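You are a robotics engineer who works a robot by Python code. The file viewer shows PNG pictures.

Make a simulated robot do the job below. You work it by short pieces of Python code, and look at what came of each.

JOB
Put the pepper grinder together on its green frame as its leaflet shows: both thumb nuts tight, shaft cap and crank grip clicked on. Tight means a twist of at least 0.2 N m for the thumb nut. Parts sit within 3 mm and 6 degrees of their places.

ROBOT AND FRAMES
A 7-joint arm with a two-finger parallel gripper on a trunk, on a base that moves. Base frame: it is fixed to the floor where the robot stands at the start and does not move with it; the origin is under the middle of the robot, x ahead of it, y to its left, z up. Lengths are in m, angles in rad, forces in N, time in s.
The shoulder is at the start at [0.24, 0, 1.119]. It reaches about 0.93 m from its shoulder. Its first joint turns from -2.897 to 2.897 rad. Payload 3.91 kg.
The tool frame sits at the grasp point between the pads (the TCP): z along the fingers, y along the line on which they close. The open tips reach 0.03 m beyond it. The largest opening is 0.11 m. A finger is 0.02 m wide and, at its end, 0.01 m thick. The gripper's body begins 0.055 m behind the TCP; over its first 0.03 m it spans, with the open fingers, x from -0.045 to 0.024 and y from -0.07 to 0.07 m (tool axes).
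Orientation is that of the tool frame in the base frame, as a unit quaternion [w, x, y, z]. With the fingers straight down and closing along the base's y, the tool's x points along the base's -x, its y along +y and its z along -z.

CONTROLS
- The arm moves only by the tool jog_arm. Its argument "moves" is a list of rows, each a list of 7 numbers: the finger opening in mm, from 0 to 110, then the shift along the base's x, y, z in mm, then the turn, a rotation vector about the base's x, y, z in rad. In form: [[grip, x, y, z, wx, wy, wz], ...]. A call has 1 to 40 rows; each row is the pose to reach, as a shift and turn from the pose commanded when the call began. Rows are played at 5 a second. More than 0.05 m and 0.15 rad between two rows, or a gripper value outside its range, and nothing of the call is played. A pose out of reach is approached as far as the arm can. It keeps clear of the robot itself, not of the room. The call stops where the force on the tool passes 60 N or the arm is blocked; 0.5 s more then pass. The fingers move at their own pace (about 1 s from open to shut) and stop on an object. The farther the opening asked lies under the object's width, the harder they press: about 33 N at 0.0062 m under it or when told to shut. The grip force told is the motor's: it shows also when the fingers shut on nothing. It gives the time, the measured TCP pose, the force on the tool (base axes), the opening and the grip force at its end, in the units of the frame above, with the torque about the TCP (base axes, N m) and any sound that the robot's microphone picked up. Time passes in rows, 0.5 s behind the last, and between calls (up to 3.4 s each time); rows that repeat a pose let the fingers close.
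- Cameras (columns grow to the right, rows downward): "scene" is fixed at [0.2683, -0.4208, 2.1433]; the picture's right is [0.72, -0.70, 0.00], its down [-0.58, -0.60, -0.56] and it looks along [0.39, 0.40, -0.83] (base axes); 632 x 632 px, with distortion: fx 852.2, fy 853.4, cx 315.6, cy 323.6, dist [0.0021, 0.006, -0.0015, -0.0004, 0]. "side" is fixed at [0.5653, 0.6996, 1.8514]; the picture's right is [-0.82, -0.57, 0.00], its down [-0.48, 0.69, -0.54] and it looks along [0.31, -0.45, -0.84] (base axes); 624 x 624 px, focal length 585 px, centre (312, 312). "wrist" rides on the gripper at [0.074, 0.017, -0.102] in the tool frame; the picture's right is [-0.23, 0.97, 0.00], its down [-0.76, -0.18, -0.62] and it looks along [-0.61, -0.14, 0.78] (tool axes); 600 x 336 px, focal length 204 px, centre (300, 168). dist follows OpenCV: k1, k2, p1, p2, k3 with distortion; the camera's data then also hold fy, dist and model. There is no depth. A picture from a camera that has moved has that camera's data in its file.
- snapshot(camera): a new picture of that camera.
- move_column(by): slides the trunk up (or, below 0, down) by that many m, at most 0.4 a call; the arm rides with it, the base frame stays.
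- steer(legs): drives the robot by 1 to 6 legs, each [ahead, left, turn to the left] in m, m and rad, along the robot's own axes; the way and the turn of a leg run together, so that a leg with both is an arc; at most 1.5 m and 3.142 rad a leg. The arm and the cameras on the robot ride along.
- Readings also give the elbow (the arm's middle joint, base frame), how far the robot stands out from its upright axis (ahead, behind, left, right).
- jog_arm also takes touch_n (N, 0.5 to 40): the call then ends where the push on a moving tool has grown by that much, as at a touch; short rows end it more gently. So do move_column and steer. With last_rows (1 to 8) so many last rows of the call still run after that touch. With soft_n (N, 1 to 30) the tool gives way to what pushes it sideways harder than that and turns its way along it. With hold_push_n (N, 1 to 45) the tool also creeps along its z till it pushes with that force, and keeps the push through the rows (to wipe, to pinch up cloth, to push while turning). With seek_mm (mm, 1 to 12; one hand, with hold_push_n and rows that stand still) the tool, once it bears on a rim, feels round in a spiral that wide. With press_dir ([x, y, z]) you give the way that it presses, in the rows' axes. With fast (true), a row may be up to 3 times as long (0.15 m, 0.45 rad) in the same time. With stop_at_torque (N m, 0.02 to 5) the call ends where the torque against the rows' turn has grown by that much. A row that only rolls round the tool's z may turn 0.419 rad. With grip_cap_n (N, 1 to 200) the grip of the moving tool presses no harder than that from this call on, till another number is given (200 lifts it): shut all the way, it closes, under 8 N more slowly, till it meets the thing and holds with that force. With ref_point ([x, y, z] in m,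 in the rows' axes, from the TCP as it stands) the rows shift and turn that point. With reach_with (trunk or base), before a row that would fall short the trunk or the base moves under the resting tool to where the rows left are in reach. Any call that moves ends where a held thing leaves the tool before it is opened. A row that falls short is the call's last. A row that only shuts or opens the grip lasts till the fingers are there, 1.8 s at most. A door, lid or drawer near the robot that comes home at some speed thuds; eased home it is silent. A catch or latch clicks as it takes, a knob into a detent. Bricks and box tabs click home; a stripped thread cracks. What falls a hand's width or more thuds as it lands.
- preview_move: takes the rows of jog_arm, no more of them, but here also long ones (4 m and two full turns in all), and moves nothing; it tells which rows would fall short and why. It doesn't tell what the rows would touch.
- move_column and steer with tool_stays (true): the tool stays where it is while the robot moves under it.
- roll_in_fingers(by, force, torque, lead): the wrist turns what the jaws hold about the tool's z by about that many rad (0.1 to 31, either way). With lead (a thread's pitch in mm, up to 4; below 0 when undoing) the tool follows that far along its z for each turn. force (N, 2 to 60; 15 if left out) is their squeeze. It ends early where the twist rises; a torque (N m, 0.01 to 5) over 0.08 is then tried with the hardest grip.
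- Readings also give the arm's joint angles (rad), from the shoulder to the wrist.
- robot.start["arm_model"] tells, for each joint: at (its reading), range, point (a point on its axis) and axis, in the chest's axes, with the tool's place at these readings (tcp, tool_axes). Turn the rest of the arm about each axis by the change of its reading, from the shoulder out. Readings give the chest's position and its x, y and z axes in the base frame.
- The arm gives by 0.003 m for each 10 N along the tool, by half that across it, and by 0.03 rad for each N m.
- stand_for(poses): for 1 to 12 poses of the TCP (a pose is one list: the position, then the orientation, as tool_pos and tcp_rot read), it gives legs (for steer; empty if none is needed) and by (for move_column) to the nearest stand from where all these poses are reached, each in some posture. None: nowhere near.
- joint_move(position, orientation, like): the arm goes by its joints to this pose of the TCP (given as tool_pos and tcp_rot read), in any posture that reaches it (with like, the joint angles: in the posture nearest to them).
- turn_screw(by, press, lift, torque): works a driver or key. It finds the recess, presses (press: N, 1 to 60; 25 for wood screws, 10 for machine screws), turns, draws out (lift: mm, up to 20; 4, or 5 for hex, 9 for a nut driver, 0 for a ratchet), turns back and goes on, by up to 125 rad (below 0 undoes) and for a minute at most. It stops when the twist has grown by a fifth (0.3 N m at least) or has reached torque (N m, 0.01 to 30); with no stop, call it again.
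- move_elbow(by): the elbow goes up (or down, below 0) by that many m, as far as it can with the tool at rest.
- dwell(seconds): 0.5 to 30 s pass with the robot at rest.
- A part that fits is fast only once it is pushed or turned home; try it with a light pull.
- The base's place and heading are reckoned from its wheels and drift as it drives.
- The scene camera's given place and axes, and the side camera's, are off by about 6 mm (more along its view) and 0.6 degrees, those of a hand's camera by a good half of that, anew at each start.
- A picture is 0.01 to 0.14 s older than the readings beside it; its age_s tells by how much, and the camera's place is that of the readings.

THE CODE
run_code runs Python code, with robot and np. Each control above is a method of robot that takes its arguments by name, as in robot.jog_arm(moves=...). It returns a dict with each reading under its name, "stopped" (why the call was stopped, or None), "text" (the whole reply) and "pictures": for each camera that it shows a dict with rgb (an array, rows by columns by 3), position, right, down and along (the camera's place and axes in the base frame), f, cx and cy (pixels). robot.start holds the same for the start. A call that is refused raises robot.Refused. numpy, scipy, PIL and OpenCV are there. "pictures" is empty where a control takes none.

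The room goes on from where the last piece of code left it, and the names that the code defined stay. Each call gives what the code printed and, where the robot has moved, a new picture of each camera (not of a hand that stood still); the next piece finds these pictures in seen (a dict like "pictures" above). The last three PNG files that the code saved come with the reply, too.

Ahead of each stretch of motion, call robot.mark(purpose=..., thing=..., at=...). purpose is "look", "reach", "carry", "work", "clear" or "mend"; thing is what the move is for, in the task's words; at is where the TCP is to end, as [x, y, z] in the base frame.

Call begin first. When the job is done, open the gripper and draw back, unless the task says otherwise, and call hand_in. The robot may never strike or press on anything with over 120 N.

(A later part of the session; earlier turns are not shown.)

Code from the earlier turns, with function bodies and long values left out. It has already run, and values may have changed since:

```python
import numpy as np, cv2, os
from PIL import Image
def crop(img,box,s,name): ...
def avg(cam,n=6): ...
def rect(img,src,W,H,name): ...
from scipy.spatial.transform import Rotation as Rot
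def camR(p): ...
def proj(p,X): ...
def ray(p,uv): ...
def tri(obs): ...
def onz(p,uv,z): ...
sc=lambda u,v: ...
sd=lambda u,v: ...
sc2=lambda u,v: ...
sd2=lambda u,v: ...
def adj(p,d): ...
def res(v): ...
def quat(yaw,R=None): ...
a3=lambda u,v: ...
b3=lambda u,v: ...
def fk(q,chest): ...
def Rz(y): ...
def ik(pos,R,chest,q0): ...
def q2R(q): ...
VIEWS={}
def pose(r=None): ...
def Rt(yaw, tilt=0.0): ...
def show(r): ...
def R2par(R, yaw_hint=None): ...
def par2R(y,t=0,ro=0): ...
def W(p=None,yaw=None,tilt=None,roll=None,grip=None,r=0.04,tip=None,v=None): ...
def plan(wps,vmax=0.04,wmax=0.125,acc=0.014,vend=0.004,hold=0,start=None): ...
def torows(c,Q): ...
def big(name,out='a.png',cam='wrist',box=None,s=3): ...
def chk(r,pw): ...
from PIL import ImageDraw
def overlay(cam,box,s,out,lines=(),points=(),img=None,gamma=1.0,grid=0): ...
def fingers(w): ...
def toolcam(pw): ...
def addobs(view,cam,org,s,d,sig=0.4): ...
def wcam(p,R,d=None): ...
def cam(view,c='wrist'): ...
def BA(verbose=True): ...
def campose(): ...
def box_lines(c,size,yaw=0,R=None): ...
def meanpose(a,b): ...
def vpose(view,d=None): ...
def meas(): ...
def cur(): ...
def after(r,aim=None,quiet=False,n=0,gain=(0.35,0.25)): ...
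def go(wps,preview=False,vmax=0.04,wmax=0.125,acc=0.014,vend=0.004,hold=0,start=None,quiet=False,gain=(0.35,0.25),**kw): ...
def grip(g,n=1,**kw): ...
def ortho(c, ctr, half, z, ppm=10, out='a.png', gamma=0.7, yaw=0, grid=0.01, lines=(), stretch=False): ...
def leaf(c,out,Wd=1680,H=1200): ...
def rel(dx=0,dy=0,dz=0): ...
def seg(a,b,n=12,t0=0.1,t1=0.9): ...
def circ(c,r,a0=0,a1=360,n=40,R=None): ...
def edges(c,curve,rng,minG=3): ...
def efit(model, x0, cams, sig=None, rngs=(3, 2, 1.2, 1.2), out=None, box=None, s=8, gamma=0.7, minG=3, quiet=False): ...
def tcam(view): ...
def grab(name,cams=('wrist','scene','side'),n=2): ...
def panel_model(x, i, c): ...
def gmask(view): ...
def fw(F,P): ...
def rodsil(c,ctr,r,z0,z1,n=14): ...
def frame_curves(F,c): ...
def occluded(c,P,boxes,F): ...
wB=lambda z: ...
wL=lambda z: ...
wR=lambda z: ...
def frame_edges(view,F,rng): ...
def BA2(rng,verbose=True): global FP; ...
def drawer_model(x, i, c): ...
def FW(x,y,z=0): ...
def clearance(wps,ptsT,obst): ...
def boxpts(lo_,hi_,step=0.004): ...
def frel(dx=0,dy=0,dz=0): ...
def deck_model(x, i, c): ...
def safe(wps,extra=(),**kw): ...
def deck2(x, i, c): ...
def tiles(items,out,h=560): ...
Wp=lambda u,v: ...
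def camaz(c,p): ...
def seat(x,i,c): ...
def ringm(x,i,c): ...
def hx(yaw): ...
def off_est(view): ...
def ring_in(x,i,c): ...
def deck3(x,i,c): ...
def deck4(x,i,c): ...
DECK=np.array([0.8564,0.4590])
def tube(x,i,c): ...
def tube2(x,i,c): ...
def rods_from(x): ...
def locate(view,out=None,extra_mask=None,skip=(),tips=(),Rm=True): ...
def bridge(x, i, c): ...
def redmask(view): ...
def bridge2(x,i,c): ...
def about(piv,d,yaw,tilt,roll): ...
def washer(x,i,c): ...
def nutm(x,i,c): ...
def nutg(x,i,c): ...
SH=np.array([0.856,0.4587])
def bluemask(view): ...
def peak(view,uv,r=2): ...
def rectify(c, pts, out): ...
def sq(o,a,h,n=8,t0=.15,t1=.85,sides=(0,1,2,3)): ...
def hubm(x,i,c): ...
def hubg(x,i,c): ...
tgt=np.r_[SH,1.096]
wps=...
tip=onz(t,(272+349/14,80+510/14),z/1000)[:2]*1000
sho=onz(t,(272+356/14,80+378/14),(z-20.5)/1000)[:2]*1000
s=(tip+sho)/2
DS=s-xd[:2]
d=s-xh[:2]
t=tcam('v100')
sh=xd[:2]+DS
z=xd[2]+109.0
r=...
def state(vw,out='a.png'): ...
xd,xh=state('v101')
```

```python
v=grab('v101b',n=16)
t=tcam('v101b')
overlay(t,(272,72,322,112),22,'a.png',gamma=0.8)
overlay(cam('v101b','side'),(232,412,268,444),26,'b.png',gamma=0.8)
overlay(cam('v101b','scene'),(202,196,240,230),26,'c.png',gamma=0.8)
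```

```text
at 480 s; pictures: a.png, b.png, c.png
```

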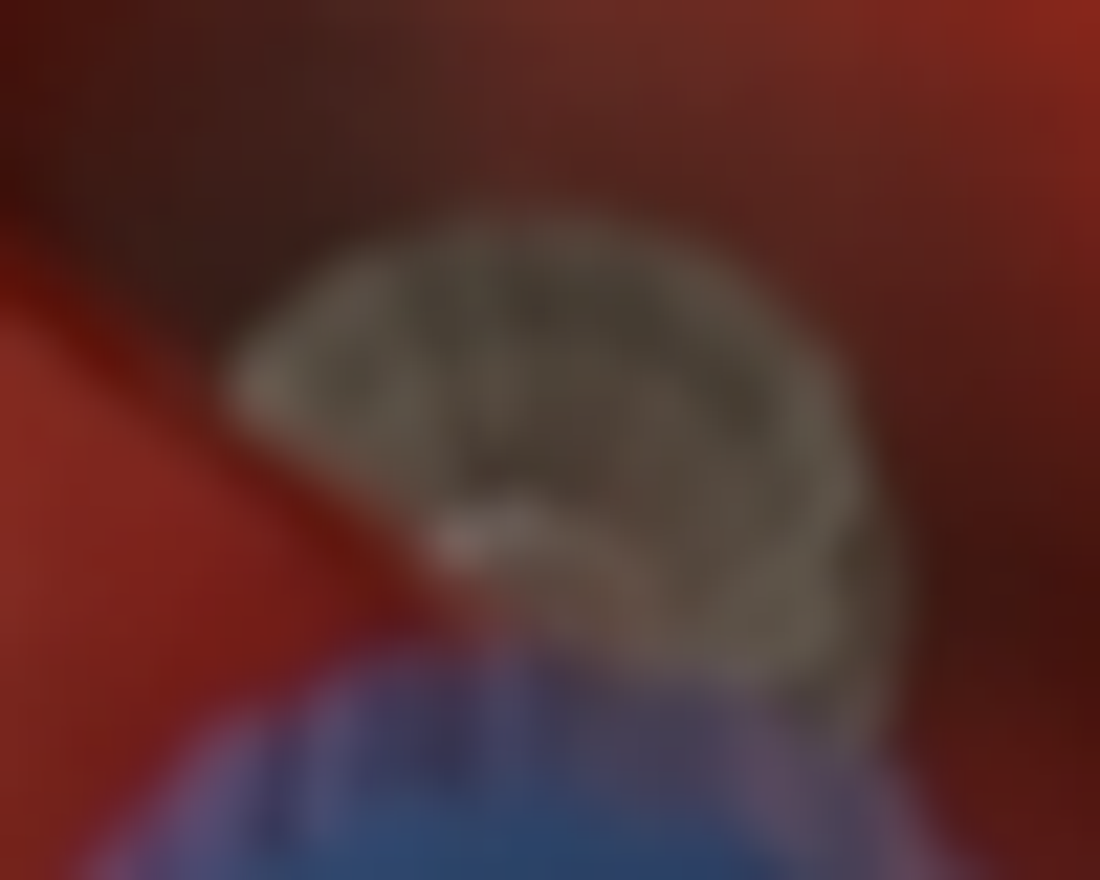

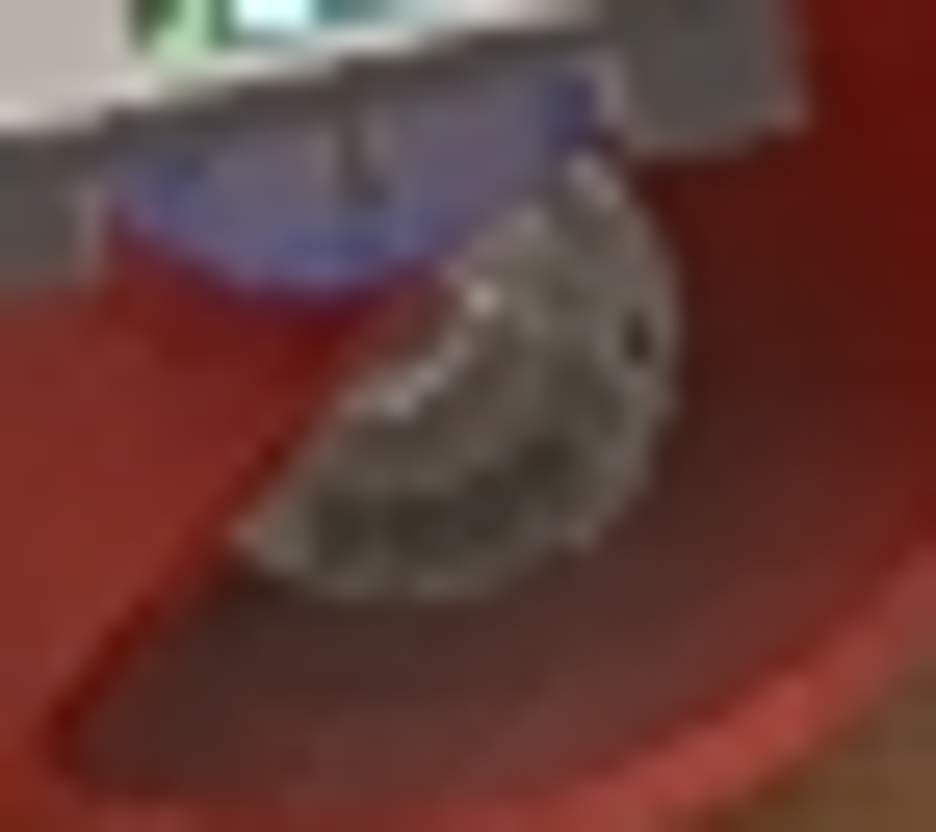

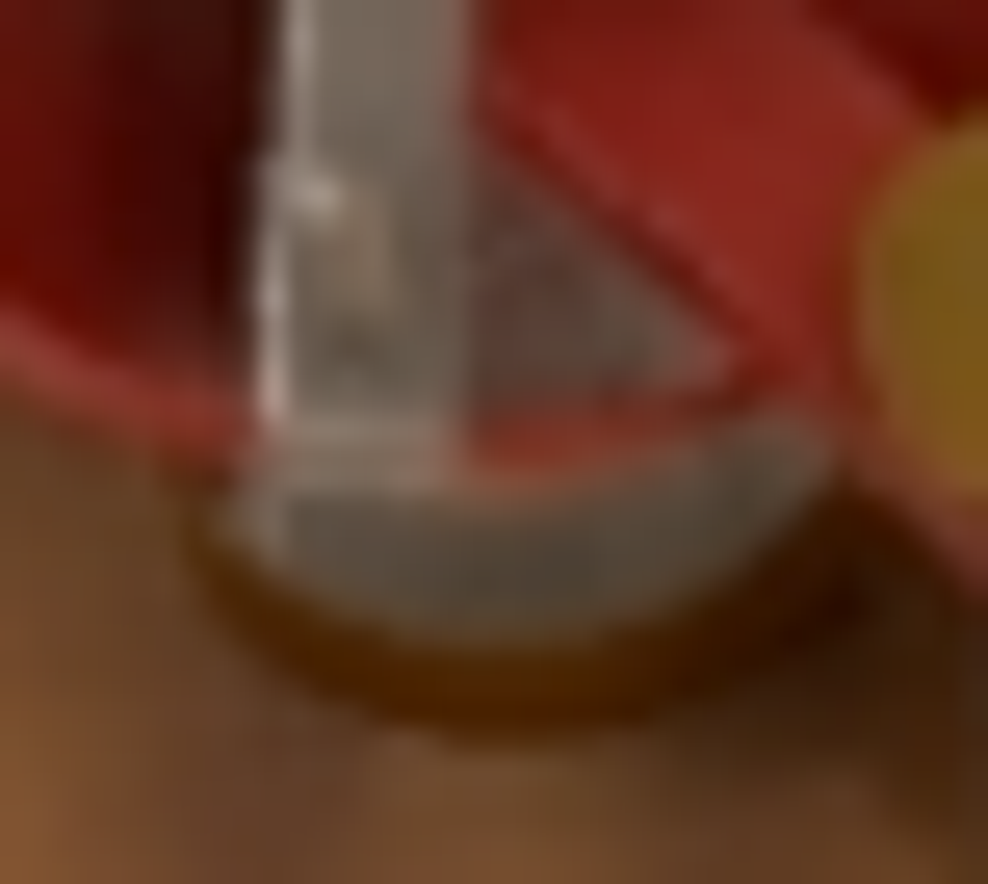

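```python
robot.mark(purpose='work',thing='crank',at=list(cur()[:3]))
r=go([W(rel(0.2,0,0.2),yaw=210.5)],vmax=0.04,wmax=0.07,vend=0.01,stop_at_torque=0.15)
v=grab('v102',n=16)
def polar(c,ctr,z,r0=0.008,r1=0.016):
    A=np.radians(np.arange(-60,200,1.0)); Rr=np.linspace(r0,r1,17)
    P=np.array([[ctr[0]+r*np.cos(a),ctr[1]+r*np.sin(a),z] for r in Rr for a in A]); uv=(proj(c,P)-0.5).astype(np.float32)
    return cv2.remap(c['rgb'].astype(np.float32),uv[:,0].reshape(len(Rr),-1),uv[:,1].reshape(len(Rr),-1),cv2.INTER_CUBIC)
ims=[]
for vw in ('v101b','v102'):
    t=tcam(vw); xd=locate(vw,None,extra_mask=redmask(vw)|bluemask(vw))
    ims.append(ortho(t,(xd[:2]+DS)/1000,0.02,(xd[2]+12)/1000,ppm=14,out=None,grid=0,gamma=0.8))
for vw in ('v101b','v102'): ims.append(overlay(cam(vw,'side'),(236,412,264,440),20,None,gamma=0.8))
O=Image.new('RGB',(1120,1120))
for k,I in enumerate(ims): O.paste(Image.fromarray(np.clip((np.array(I).astype(float)-45)*3,0,255).astype(np.uint8)),((k%2)*560,(k//2)*560))
O.save('a.png')
```

```text
t 481.5 stop None | tcp [0.8547 0.456  1.0455] tip [0.8548 0.456  1.0155] yaw -149.40 z [ 0.0019  0.0005 -1.    ] 
   F [0.3, -0.4, -0.3] T [0.02, -0.02, 0.01] w 0.0189 gf 33.0 q [-1.689, 1.827, 1.433, 1.815, 1.29, 1.635, -0.688]
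    ["joints allow a turn about the tool's z of: [3.665, -1.396]"]
    meas [  0.8552   0.4563   1.0451 210.5353   0.121   -0.0293] err mm [ 0.29 -0.05 -0.34] deg [0.04 0.15 0.03] rd-m [-0.5 -0.3  0.4] 7 rows
fit [   1.4079    0.9831 -122.5971   -0.8124] +- [0.0676 0.0823 0.2064 0.0922] rms px 0.35
fit [   1.1698    1.0134 -122.9647   -1.1234] +- [0.0772 0.0753 0.1694 0.0897] rms px 0.31
at 482 s; pictures: scene, wrist, side, a.png
```

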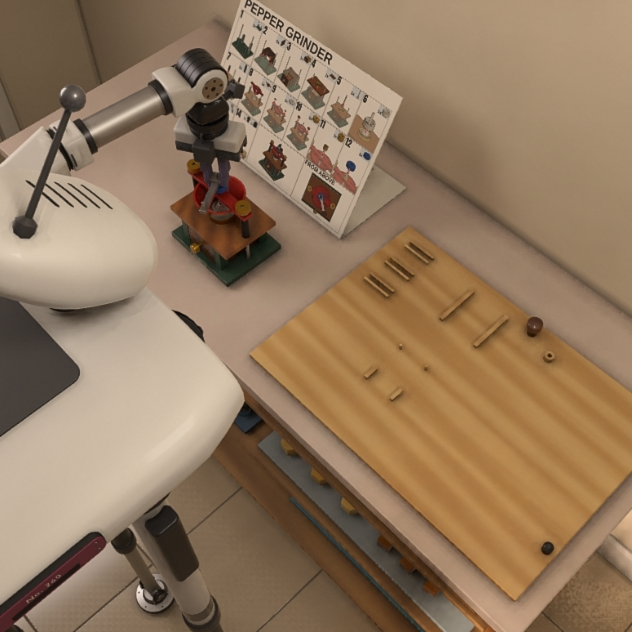

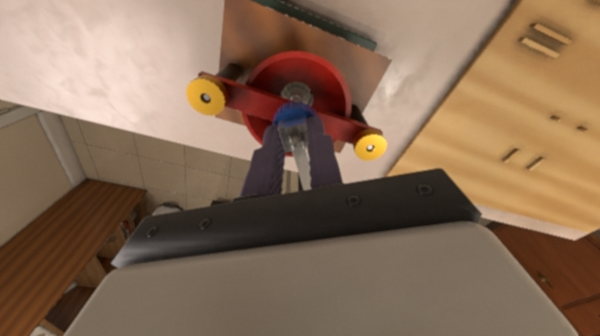

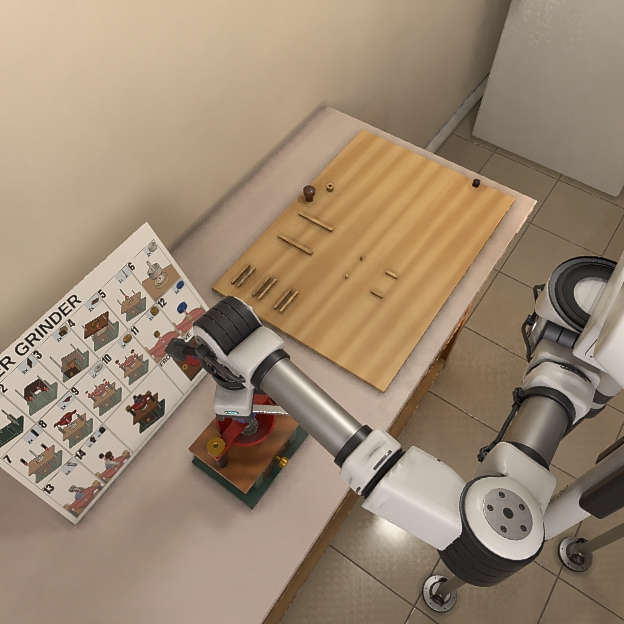

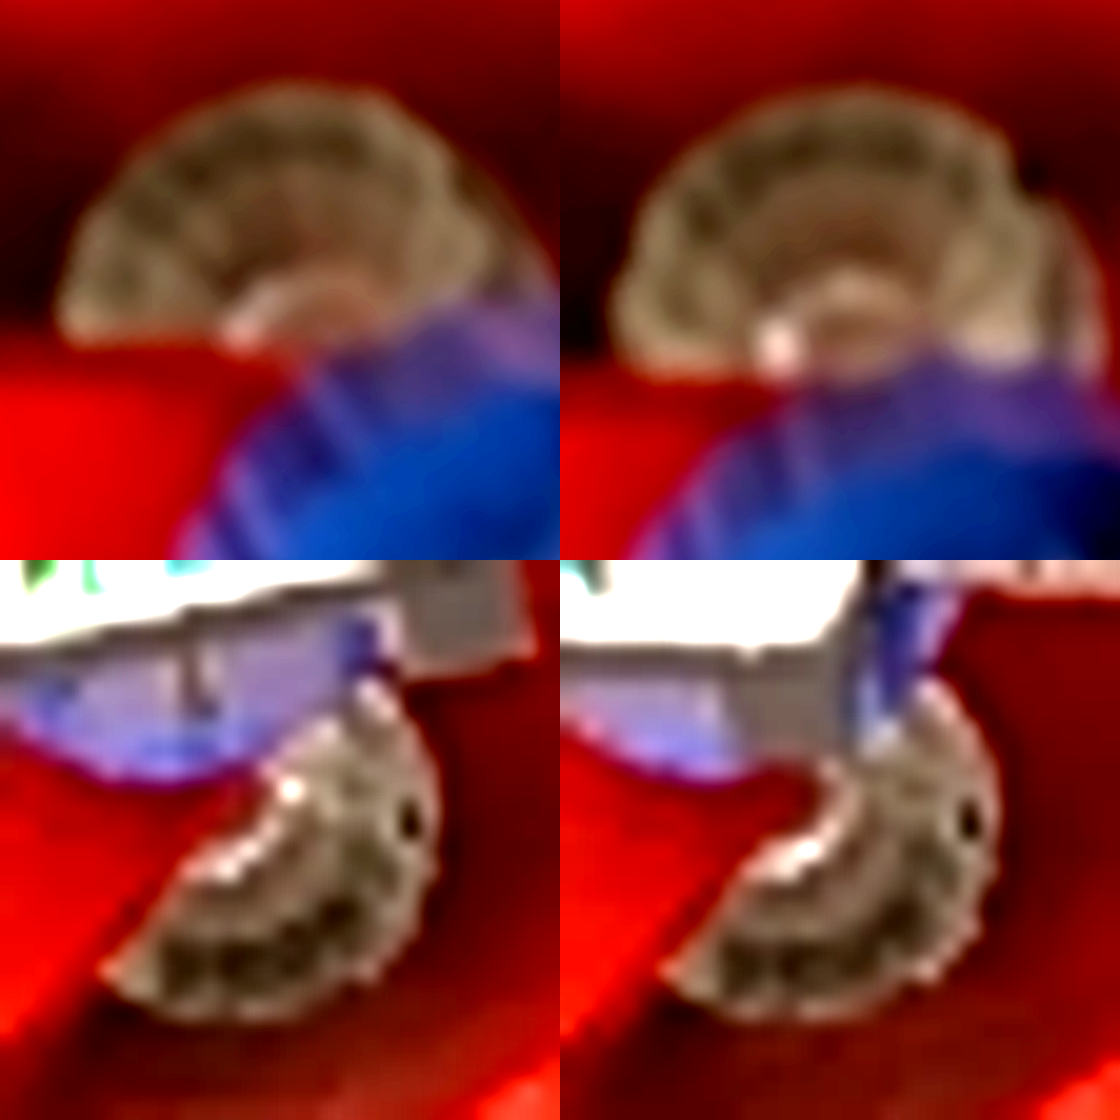

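```python
ims=[]
sel=[]
for k in VIEWS:
    if k[0]!='v' or not k[1:].isdigit() or not(20<=int(k[1:])<=52): continue
    try:
        c=cam(k); P=np.array([[0.856,0.4587,0.935]]); uv=proj(c,P)[0]; d=np.linalg.norm(c['position']-P[0])
        if 25<uv[0]<575 and 25<uv[1]<200 and d<0.33 and (P[0]-c['position'])@c['along']>0: sel.append((k,uv,d))
    except Exception as e: pass
print([(k,round(d,3)) for k,uv,d in sel])
O=Image.new('RGB',(1500,1200))
for j,(k,uv,d) in enumerate(sel[-20:]):
    I=overlay(cam(k),(int(uv[0]-30),int(uv[1]-30),int(uv[0]+30),int(uv[1]+30)),5,None,gamma=0.8); ImageDraw.Draw(I).text((2,2),k,fill=(255,255,0))
    O.paste(I,((j%5)*300,(j//5)*300))
O.save('a.png')
```

```text
[('v22', np.float64(0.232)), ('v23', np.float64(0.214)), ('v24', np.float64(0.214)), ('v25', np.float64(0.215)), ('v26', np.float64(0.146)), ('v30', np.float64(0.218)), ('v31', np.float64(0.2)), ('v32', np.float64(0.2)), ('v33', np.float64(0.201)), ('v36', np.float64(0.193)), ('v37', np.float64(0.163)), ('v38', np.float64(0.163)), ('v41', np.float64(0.259)), ('v42', np.float64(0.183)), ('v43', np.float64(0.183)), ('v46', np.float64(0.269)), ('v47', np.float64(0.198)), ('v48', np.float64(0.198)), ('v51', np.float64(0.244)), ('v52', np.float64(0.212))]
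at 482 s; pictures: a.png
```

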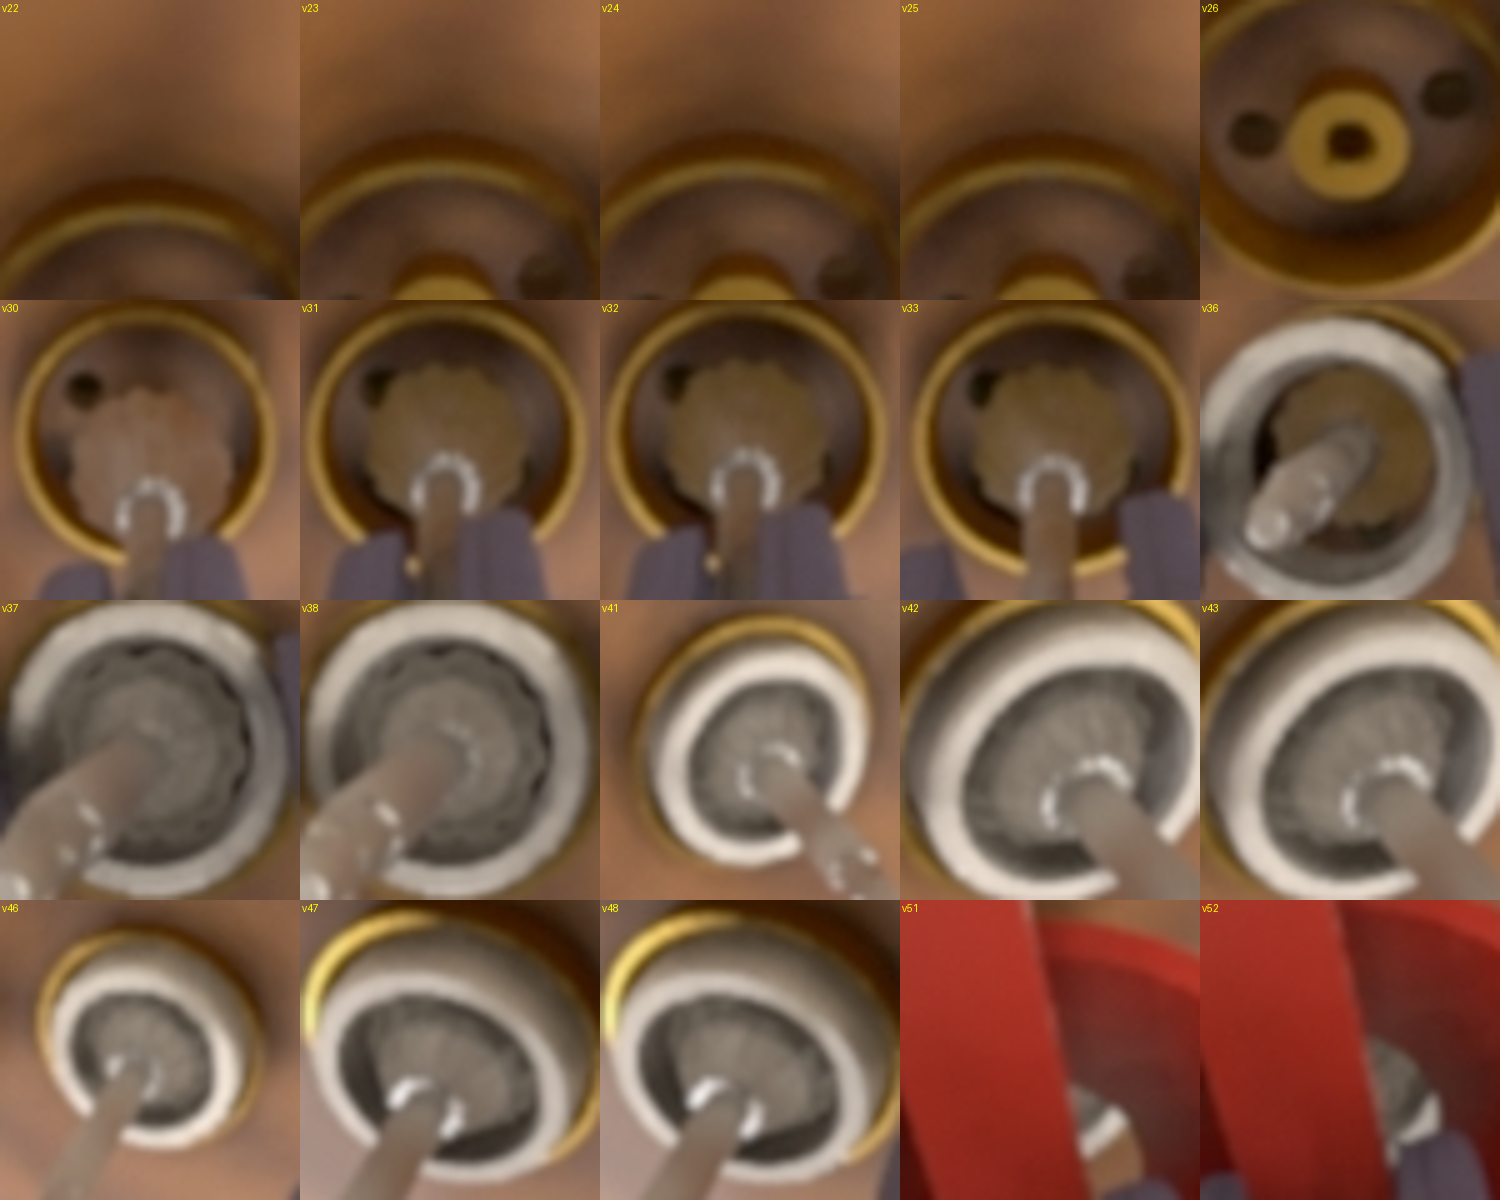

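```python
def polarc(c,ctr,z,rs,A):
    P=np.array([[ctr[0]+r*np.cos(a),ctr[1]+r*np.sin(a),z] for r in rs for a in A]); uv=(proj(c,P)-0.5).astype(np.float32)
    return cv2.remap(c['rgb'].astype(np.float32),uv[:,0].reshape(len(rs),-1),uv[:,1].reshape(len(rs),-1),cv2.INTER_CUBIC)
ims=[ortho(cam(vw),SH,0.022,0.931,ppm=12,out=None,grid=0,gamma=0.8,stretch=85) for vw in ('v31','v37','v38')]
a=VIEWS['v101b']['side']['rgb'].astype(float); b=VIEWS['v102']['side']['rgb'].astype(float)
box=(slice(414,440),slice(238,264))
for q in (a,b): ims.append(Image.fromarray(np.clip((q[box][...,1]-40)*3.2,0,255).astype(np.uint8)).resize((520,520),Image.NEAREST).convert('RGB'))
ims.append(Image.fromarray(np.clip((b-a)[box][...,1]*6+128,0,255).astype(np.uint8)).resize((520,520),Image.NEAREST).convert('RGB'))
O=Image.new('RGB',(1590,1060))
for k,I in enumerate(ims): O.paste(I,((k%3)*530,(k//3)*530))
O.save('a.png')
```

```text
at 482 s; pictures: a.png
```

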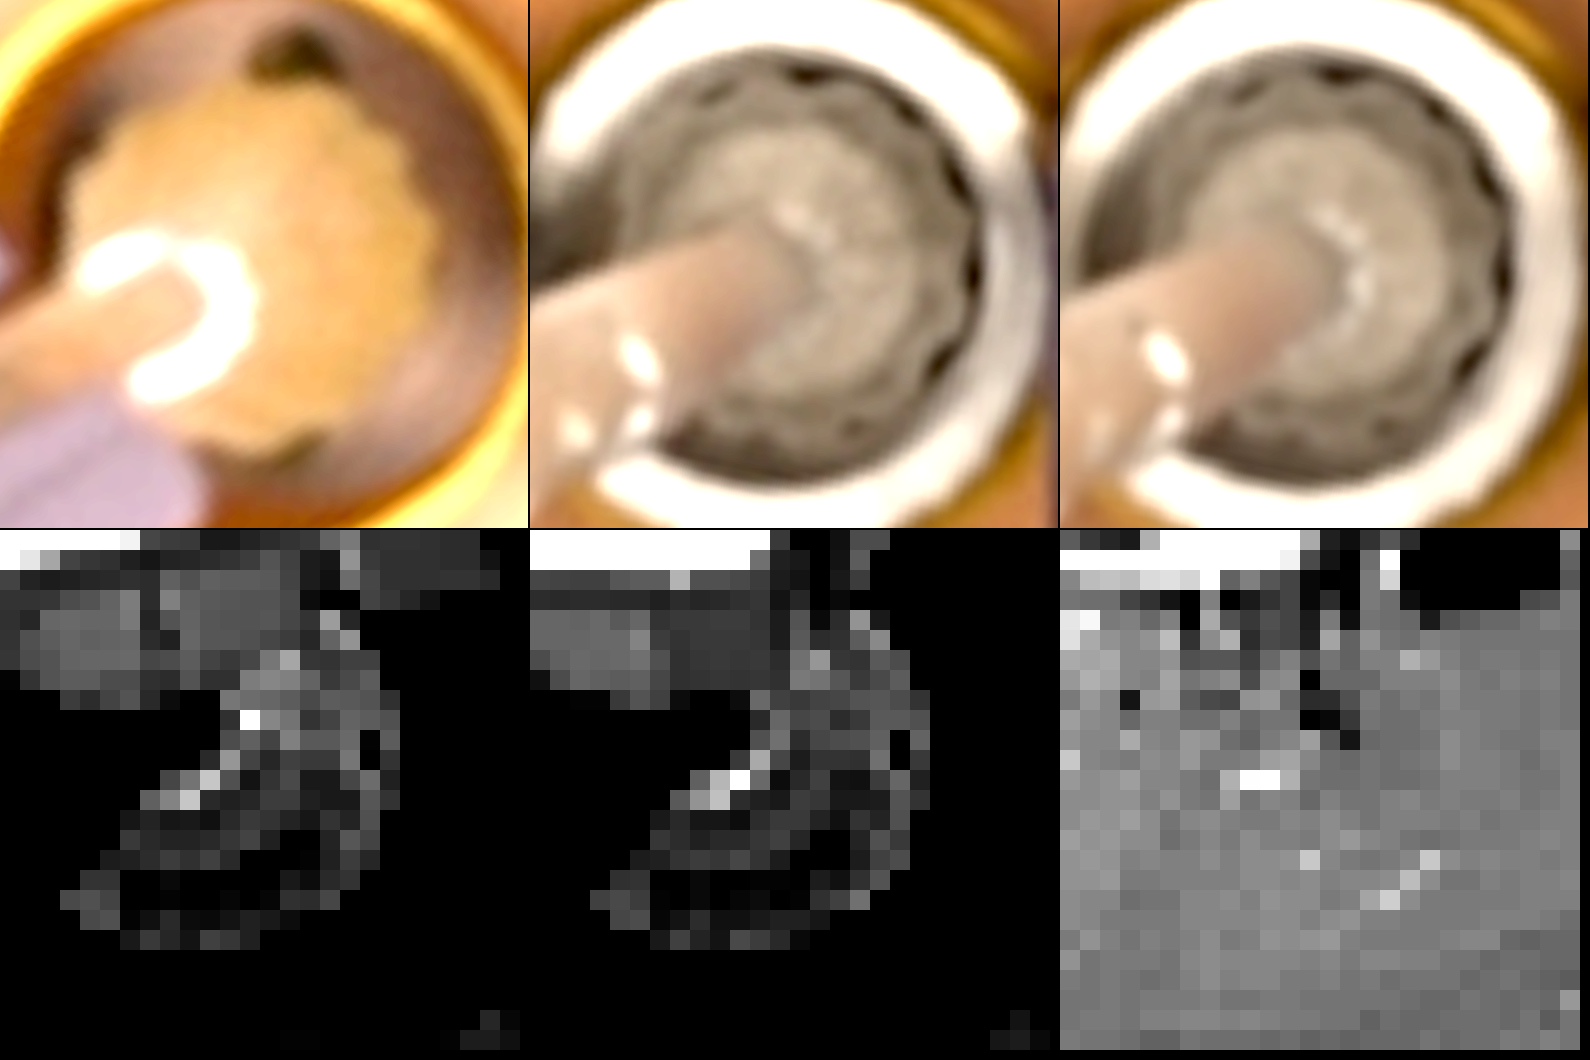

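```python
import io,contextlib
def unwrap(vw,zoff,rs,A):
    t=tcam(vw)
    with contextlib.redirect_stdout(io.StringIO()):
        xd=locate(vw,None,extra_mask=redmask(vw)|bluemask(vw))
    ctr=(xd[:2]+np.array([-0.7,-0.5]))/1000
    return polarc(t,ctr,(xd[2]+zoff)/1000,rs,A),camaz(t,ctr)
A=np.radians(np.arange(-180,180,1.0)); rs=np.linspace(0.007,0.019,37)
vs=['v73','v74','v76','v81','v82','v83','v84','v99','v100','v101b','v102']
O=Image.new('RGB',(1440,len(vs)*112))
for j,vw in enumerate(vs):
    P,az=unwrap(vw,12,rs,A)
    g=P[...,1]; g=np.clip((g-45)*4,0,255).astype(np.uint8)
    I=Image.fromarray(g).resize((1440,111),Image.BICUBIC).convert('RGB'); d=ImageDraw.Draw(I); d.text((2,2),vw+' az %d'%az,fill=(255,255,0))
    for a in range(-180,180,30): d.line([((a+180)*4,0),((a+180)*4,8)],fill=(0,255,255)); d.text(((a+180)*4+2,10),str(a),fill=(0,255,255))
    O.paste(I,(0,j*112))
O.save('a.png')
```

```text
at 482 s; pictures: a.png
```

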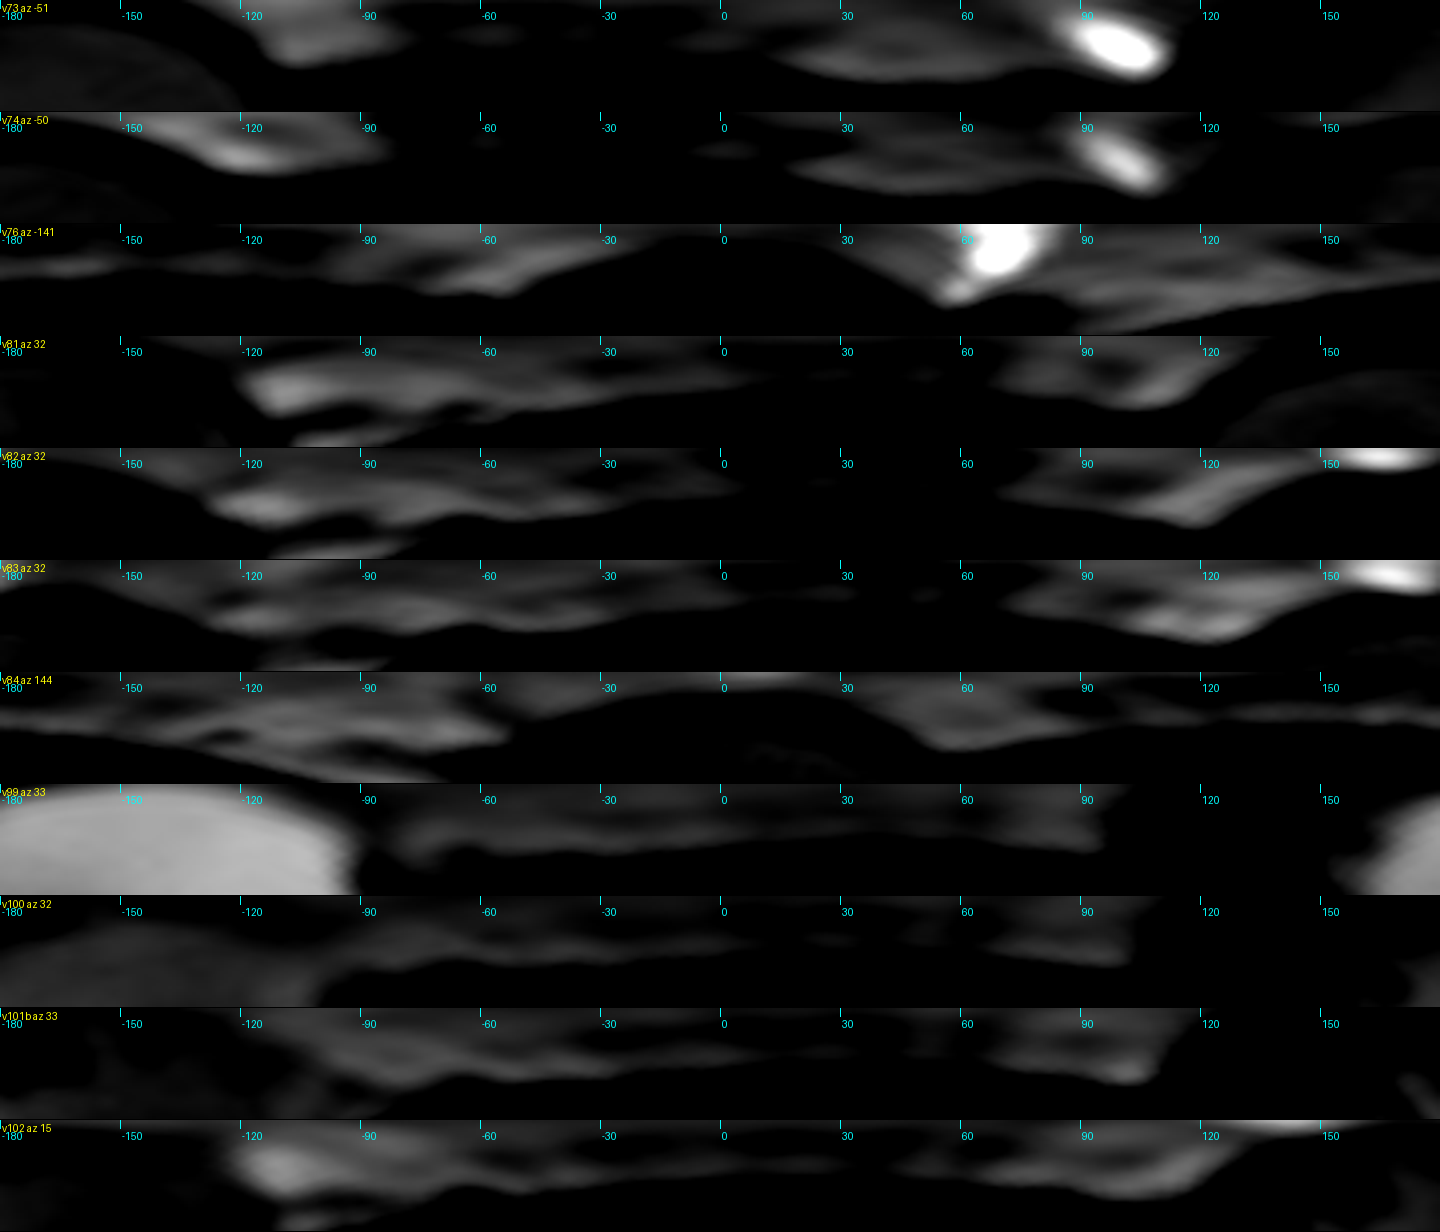

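```python
r=go([W(yaw=202.5)],vmax=0.04,wmax=0.05,vend=0.01,stop_at_torque=0.15)
v=grab('v103',n=16)
A=np.radians(np.arange(-130,50,0.5))
vs=['v82','v83','v101b','v102','v103']
O=Image.new('RGB',(1440,len(vs)*150+400))
for j,vw in enumerate(vs):
    P,az=unwrap(vw,12,rs,A)
    g=P[...,1]; g=np.clip((g-25)*3.5,0,255).astype(np.uint8)
    I=Image.fromarray(g).resize((1440,148),Image.BICUBIC).convert('RGB'); d=ImageDraw.Draw(I); d.text((2,22),vw+' az %d'%az,fill=(255,255,0))
    for a in range(-130,50,10): d.line([((a+130)*8,0),((a+130)*8,8)],fill=(0,255,255)); d.text(((a+130)*8+2,10),str(a),fill=(0,255,255))
    O.paste(I,(0,j*150))
for k,vw in enumerate(('v101b','v102','v103')):
    q=VIEWS[vw]['side']['rgb'].astype(float)
    O.paste(Image.fromarray(np.clip((q[box][...,1]-30)*3.2,0,255).astype(np.uint8)).resize((390,390),Image.BICUBIC).convert('RGB'),(k*400,len(vs)*150))
O.save('a.png')
```

```text
t 482.8 stop None | tcp [0.8548 0.4564 1.0455] tip [0.8548 0.4563 1.0155] yaw -157.51 z [-0.0016 -0.0024 -1.    ] 
   F [-0.6, 0.9, -0.4] T [0.01, -0.01, -0.03] w 0.0189 gf 32.9 q [-1.686, 1.815, 1.426, 1.81, 1.295, 1.651, -0.548]
    ["joints allow a turn about the tool's z of: [3.491, -1.571]"]
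    meas [  0.855    0.4568   1.0457 202.4224  -0.1691  -0.0496] err mm [-0.06  0.49  0.4 ] deg [-0.08 -0.18  0.  ] rd-m [-0.2 -0.4 -0.2] 5 rows
at 483 s; pictures: scene, wrist, side, a.png
```

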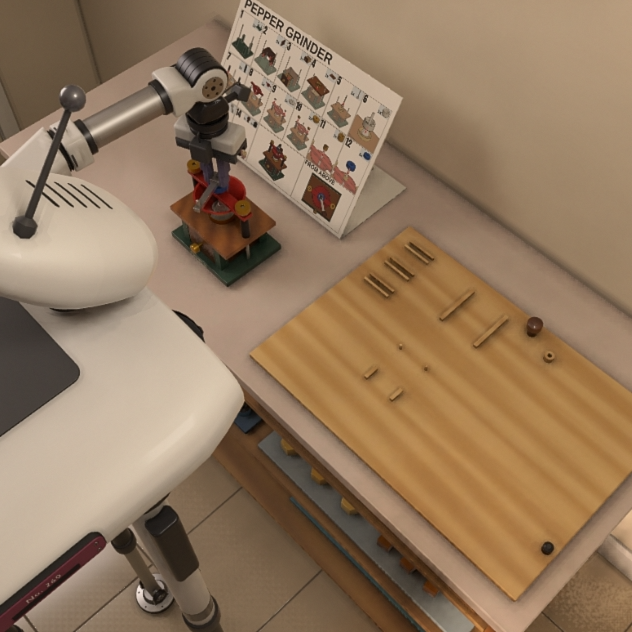

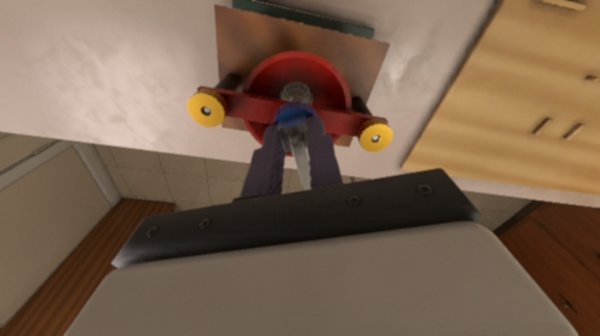

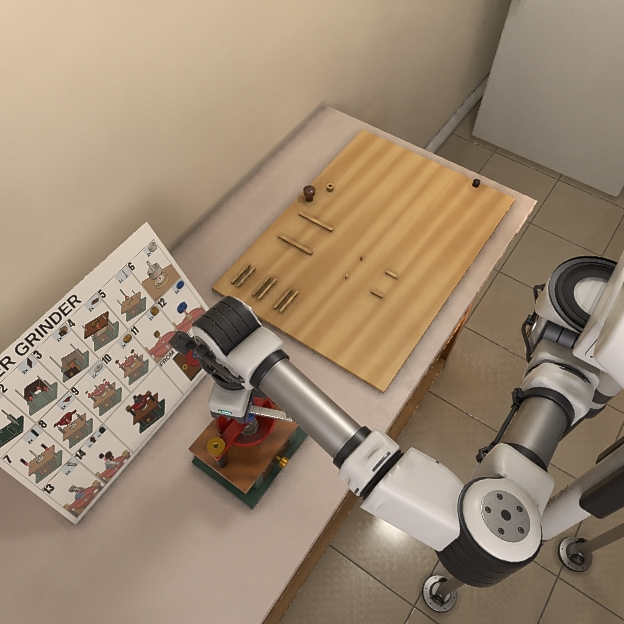

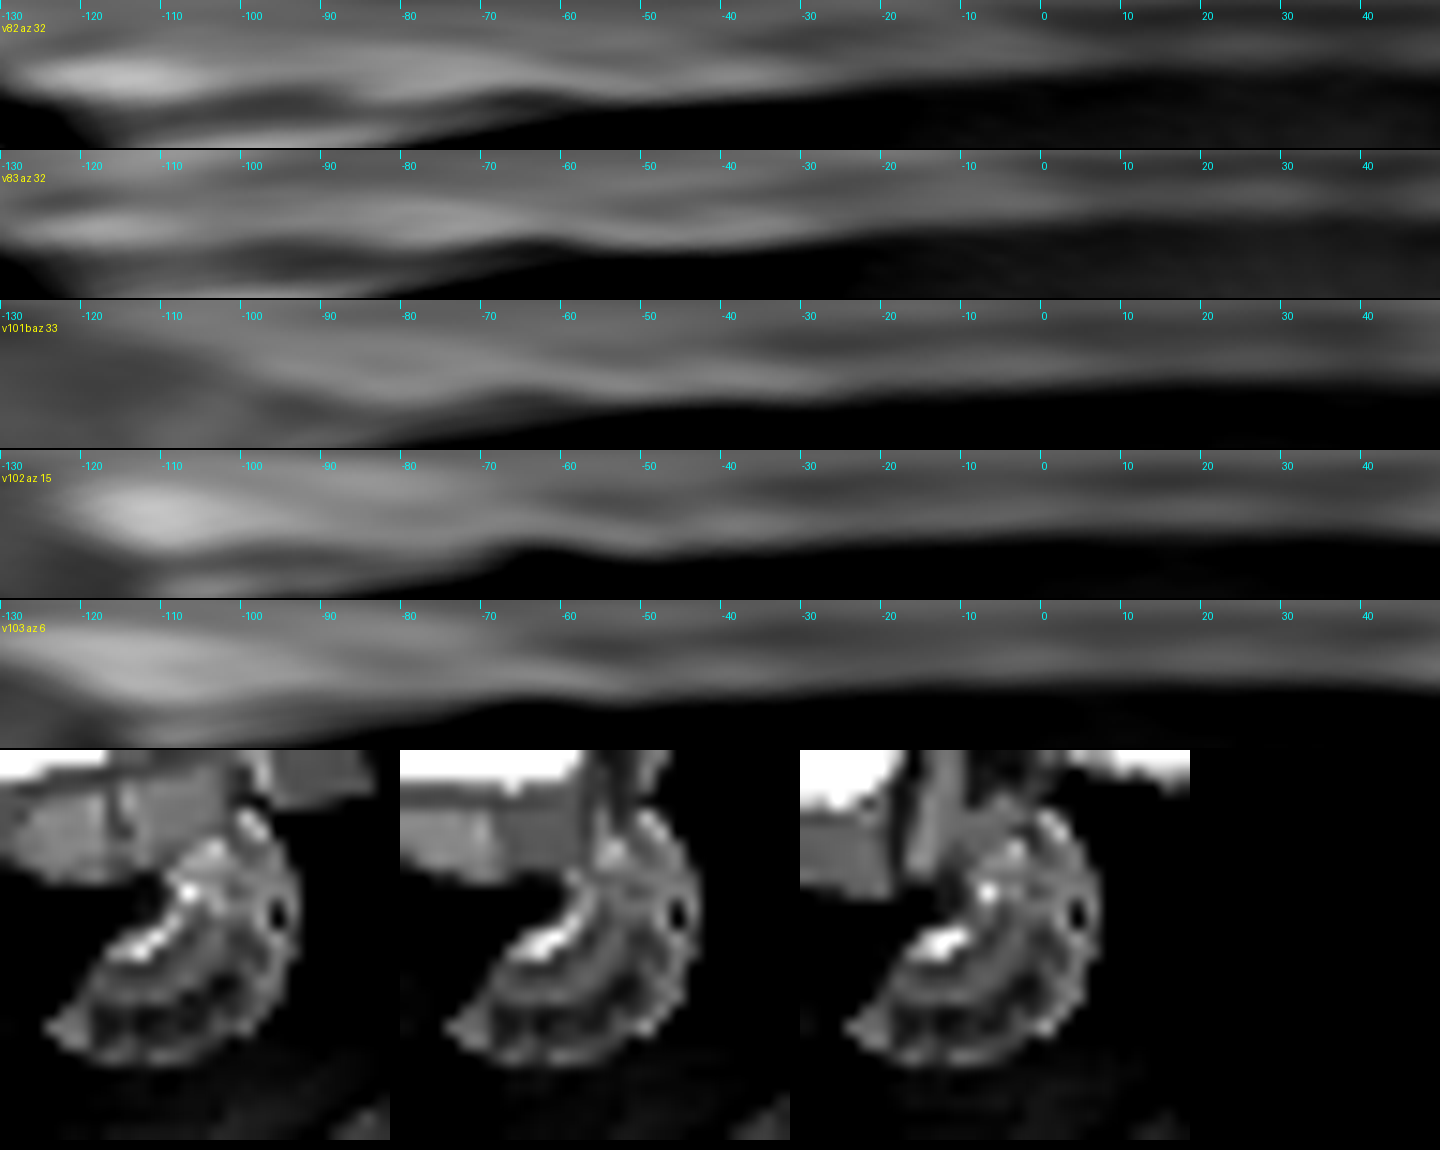

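```python
r=go([W(rel(0,0,-0.2),yaw=219.2)],vmax=0.04,wmax=0.08,vend=0.01,stop_at_torque=0.15)
robot.mark(purpose='clear',thing='crank',at=list(rel(0,0,50)))
r=grip(32,1)
v=grab('v104',n=6)
t=tcam('v104')
xd=locate('v104',None,extra_mask=redmask('v104')|bluemask('v104'))
xh=efit(hubm,[0,0,-22.8,219,20.8,6.1],[t],[2,2,.3,2,.1,.3],rngs=(2,1.5,1),out='a.png',s=14)
overlay(t,(255,85,345,195),10,'b.png',gamma=0.8)
```

```text
t 484.3 stop None | tcp [0.8553 0.4562 1.0455] tip [0.8554 0.4562 1.0155] yaw -140.85 z [ 0.0044 -0.0005 -1.    ] 
   F [0.2, 1.0, 0.6] T [0.01, 0.0, 0.04] w 0.0189 gf 33.2 q [-1.689, 1.843, 1.445, 1.813, 1.278, 1.621, -0.833]
    ["joints allow a turn about the tool's z of: [3.84, -1.222]"]
    meas [  0.8554   0.457    1.0448 219.1983   0.175   -0.1186] err mm [ 0.44  0.46 -0.44] deg [-0.    0.21 -0.07] rd-m [-0.1 -0.8  0.7] 6 rows
t 484.8 stop None | tcp [0.8552 0.4562 1.0454] tip [0.8553 0.4562 1.0154] yaw -140.74 z [ 0.0019  0.0007 -1.    ] 
   F [0.0, 0.1, 0.1] T [0.0, 0.01, 0.01] w 0.0324 gf 0.0 q [-1.691, 1.843, 1.447, 1.813, 1.278, 1.621, -0.834]
    ['mean force: [0.14, 0.23, -0.09]', "joints allow a turn about the tool's z of: [3.84, -1.222]"]
    meas [  0.8554   0.457    1.0448 219.2617   0.15    -0.0406] err mm [ 0.25  0.31 -0.3 ] deg [0.06 0.13 0.03] rd-m [-0.2 -0.8  0.6] 0 rows
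fit [   1.0469    0.8168 -122.7578   -0.6599] +- [0.0726 0.075  0.1802 0.096 ] rms px 0.35
fit [  0.1709  -0.1294 -22.7727 219.2915  21.4025   6.1927] +- [0.1903 0.1133 0.3024 0.8596 0.1367 0.1537] rms px 0.37
at 485 s; pictures: scene, wrist, side, a.png, b.png
```

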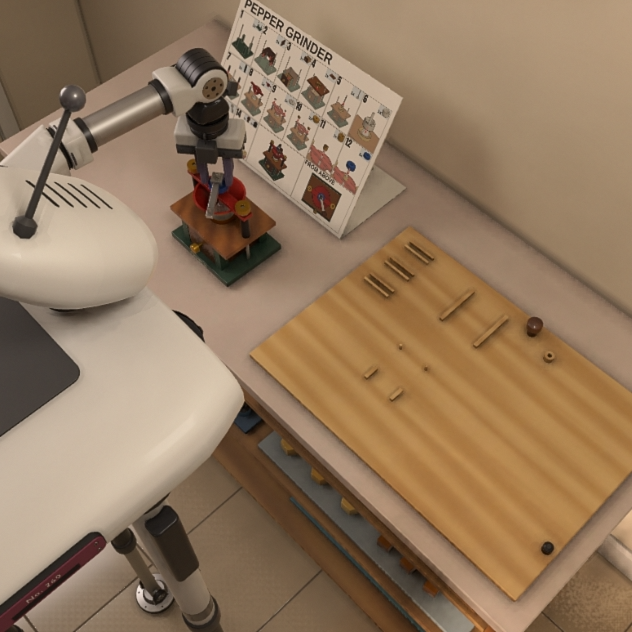

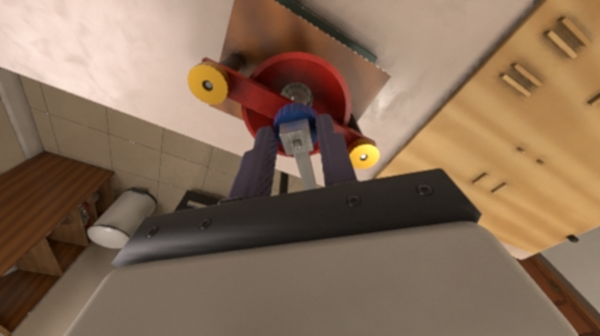

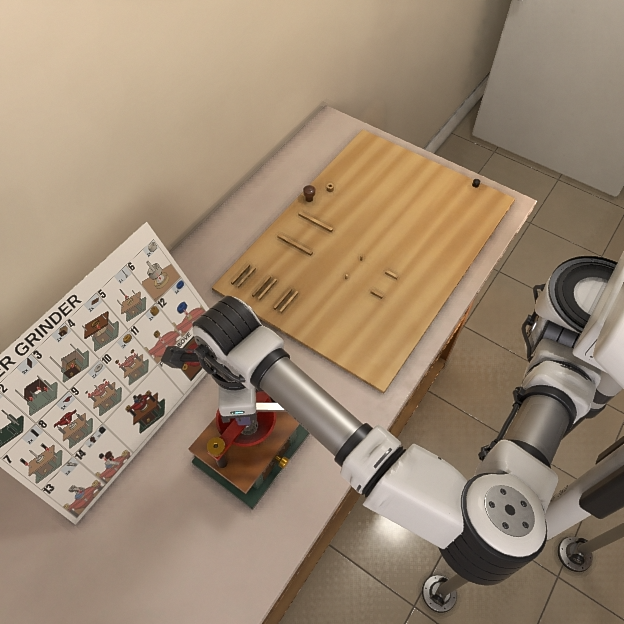

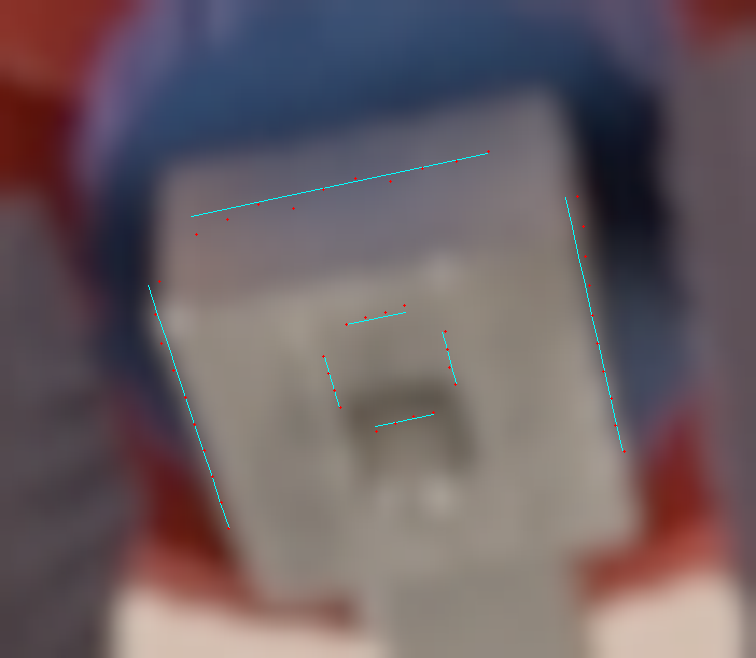

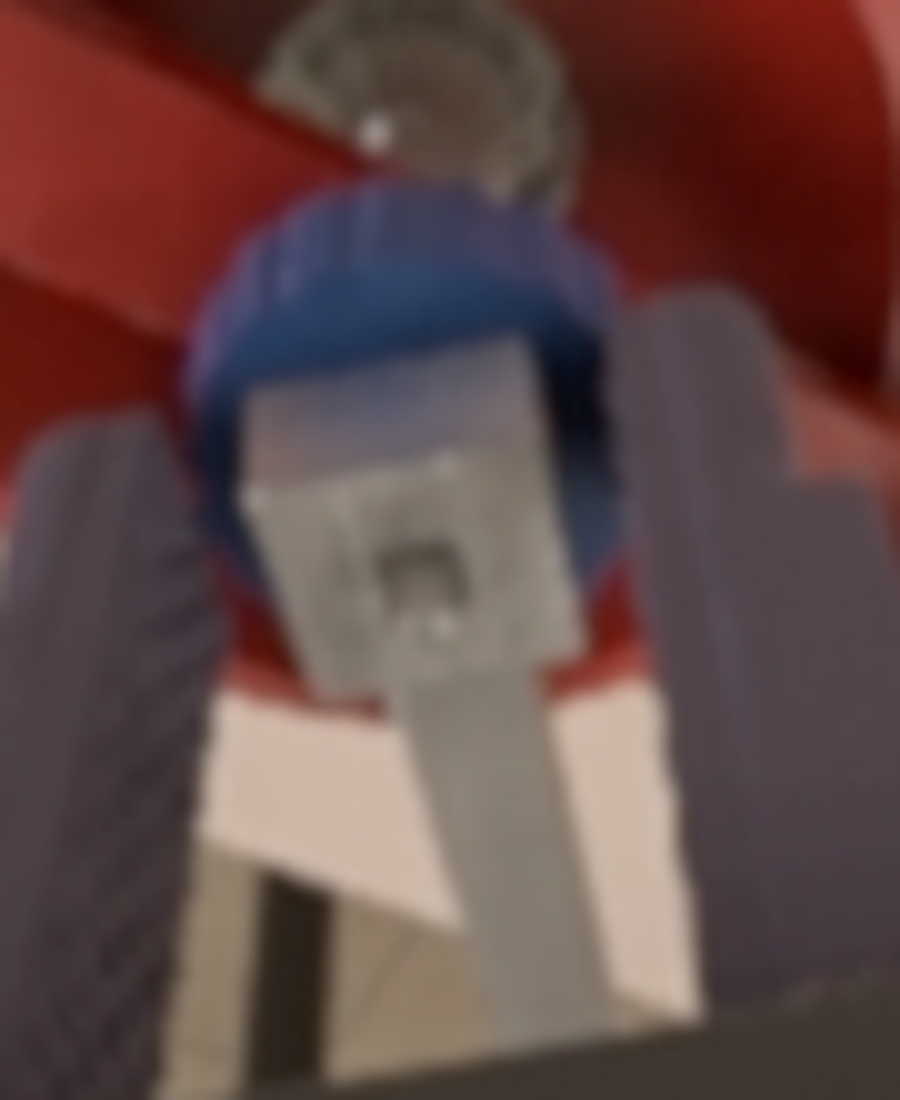

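```python
v=grab('v104b',n=10)
ims=[overlay(cam(vw,'scene'),(185,160,255,230),9,None,gamma=0.8) for vw in ('v101b','v104b')]+[overlay(cam(vw,'side'),(228,375,298,445),9,None,gamma=0.8) for vw in ('v101b','v104b')]
O=Image.new('RGB',(1260,1260))
for k,I in enumerate(ims): O.paste(I,((k%2)*630,(k//2)*630))
O.save('a.png')
ims=[overlay(tcam(vw),(265,95,330,195),10,None,gamma=0.8) for vw in ('v101b','v104b')]
O=Image.new('RGB',(1300,1000))
for k,I in enumerate(ims): O.paste(I,(k*650,0))
O.save('b.png')
def hub3(x,i,c):
    R=Rz(np.radians(x[3]))@Rot.from_rotvec([0,np.radians(x[4]),0]).as_matrix()@Rot.from_rotvec([np.radians(x[5]),0,0]).as_matrix(); o=x[:3]/1000
    P=lambda a,b,z=0:o+R@np.array([a,b,z])/1000; h=10.4; q=3.0
    return [seg(P(-h,-h),P(-h,h),10,.15,.85),seg(P(-h,-h),P(h,-h),10,.15,.85),seg(P(-h,h),P(h,h),10,.15,.85),seg(P(-h,-h,-x[6]),P(-h,h,-x[6]),10,.15,.85),seg(P(h,6.5),P(h,h),3,.3,.7),seg(P(h,-6.5),P(h,-h),3,.3,.7),seg(P(-q,-q),P(-q,q),4,.25,.75),seg(P(14,6,-3),P(60,6,-3),16),seg(P(14,-6,-3),P(60,-6,-3),16)]
x0=efit(hub3,[-0.3,0.9,-39.9,94,0,0,10.5],[tcam('v97')],[1,1,.3,1,.2,.2,1],rngs=(1.5,1))
x1=efit(hub3,[-1.2,-1.0,-19.5,219,14,0,x0[6]],[tcam('v104b')],[3,3,3,3,8,3,.1],rngs=(2,1.5,1),out='c.png',s=12)
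```

```text
fit [ -0.3868   0.7919 -39.6829  94.3215  -0.0488  -0.0149  11.8089] +- [0.075  0.225  0.4406 0.1216 0.2115 0.1973 0.3769] rms px 0.12
fit [ -1.3301  -1.9458 -20.134  218.6504   9.9462  -0.0622  11.7537] +- [0.3019 0.1558 0.5841 0.1909 0.6417 0.7996 0.143 ] rms px 0.21
at 485 s; pictures: a.png, b.png, c.png
```

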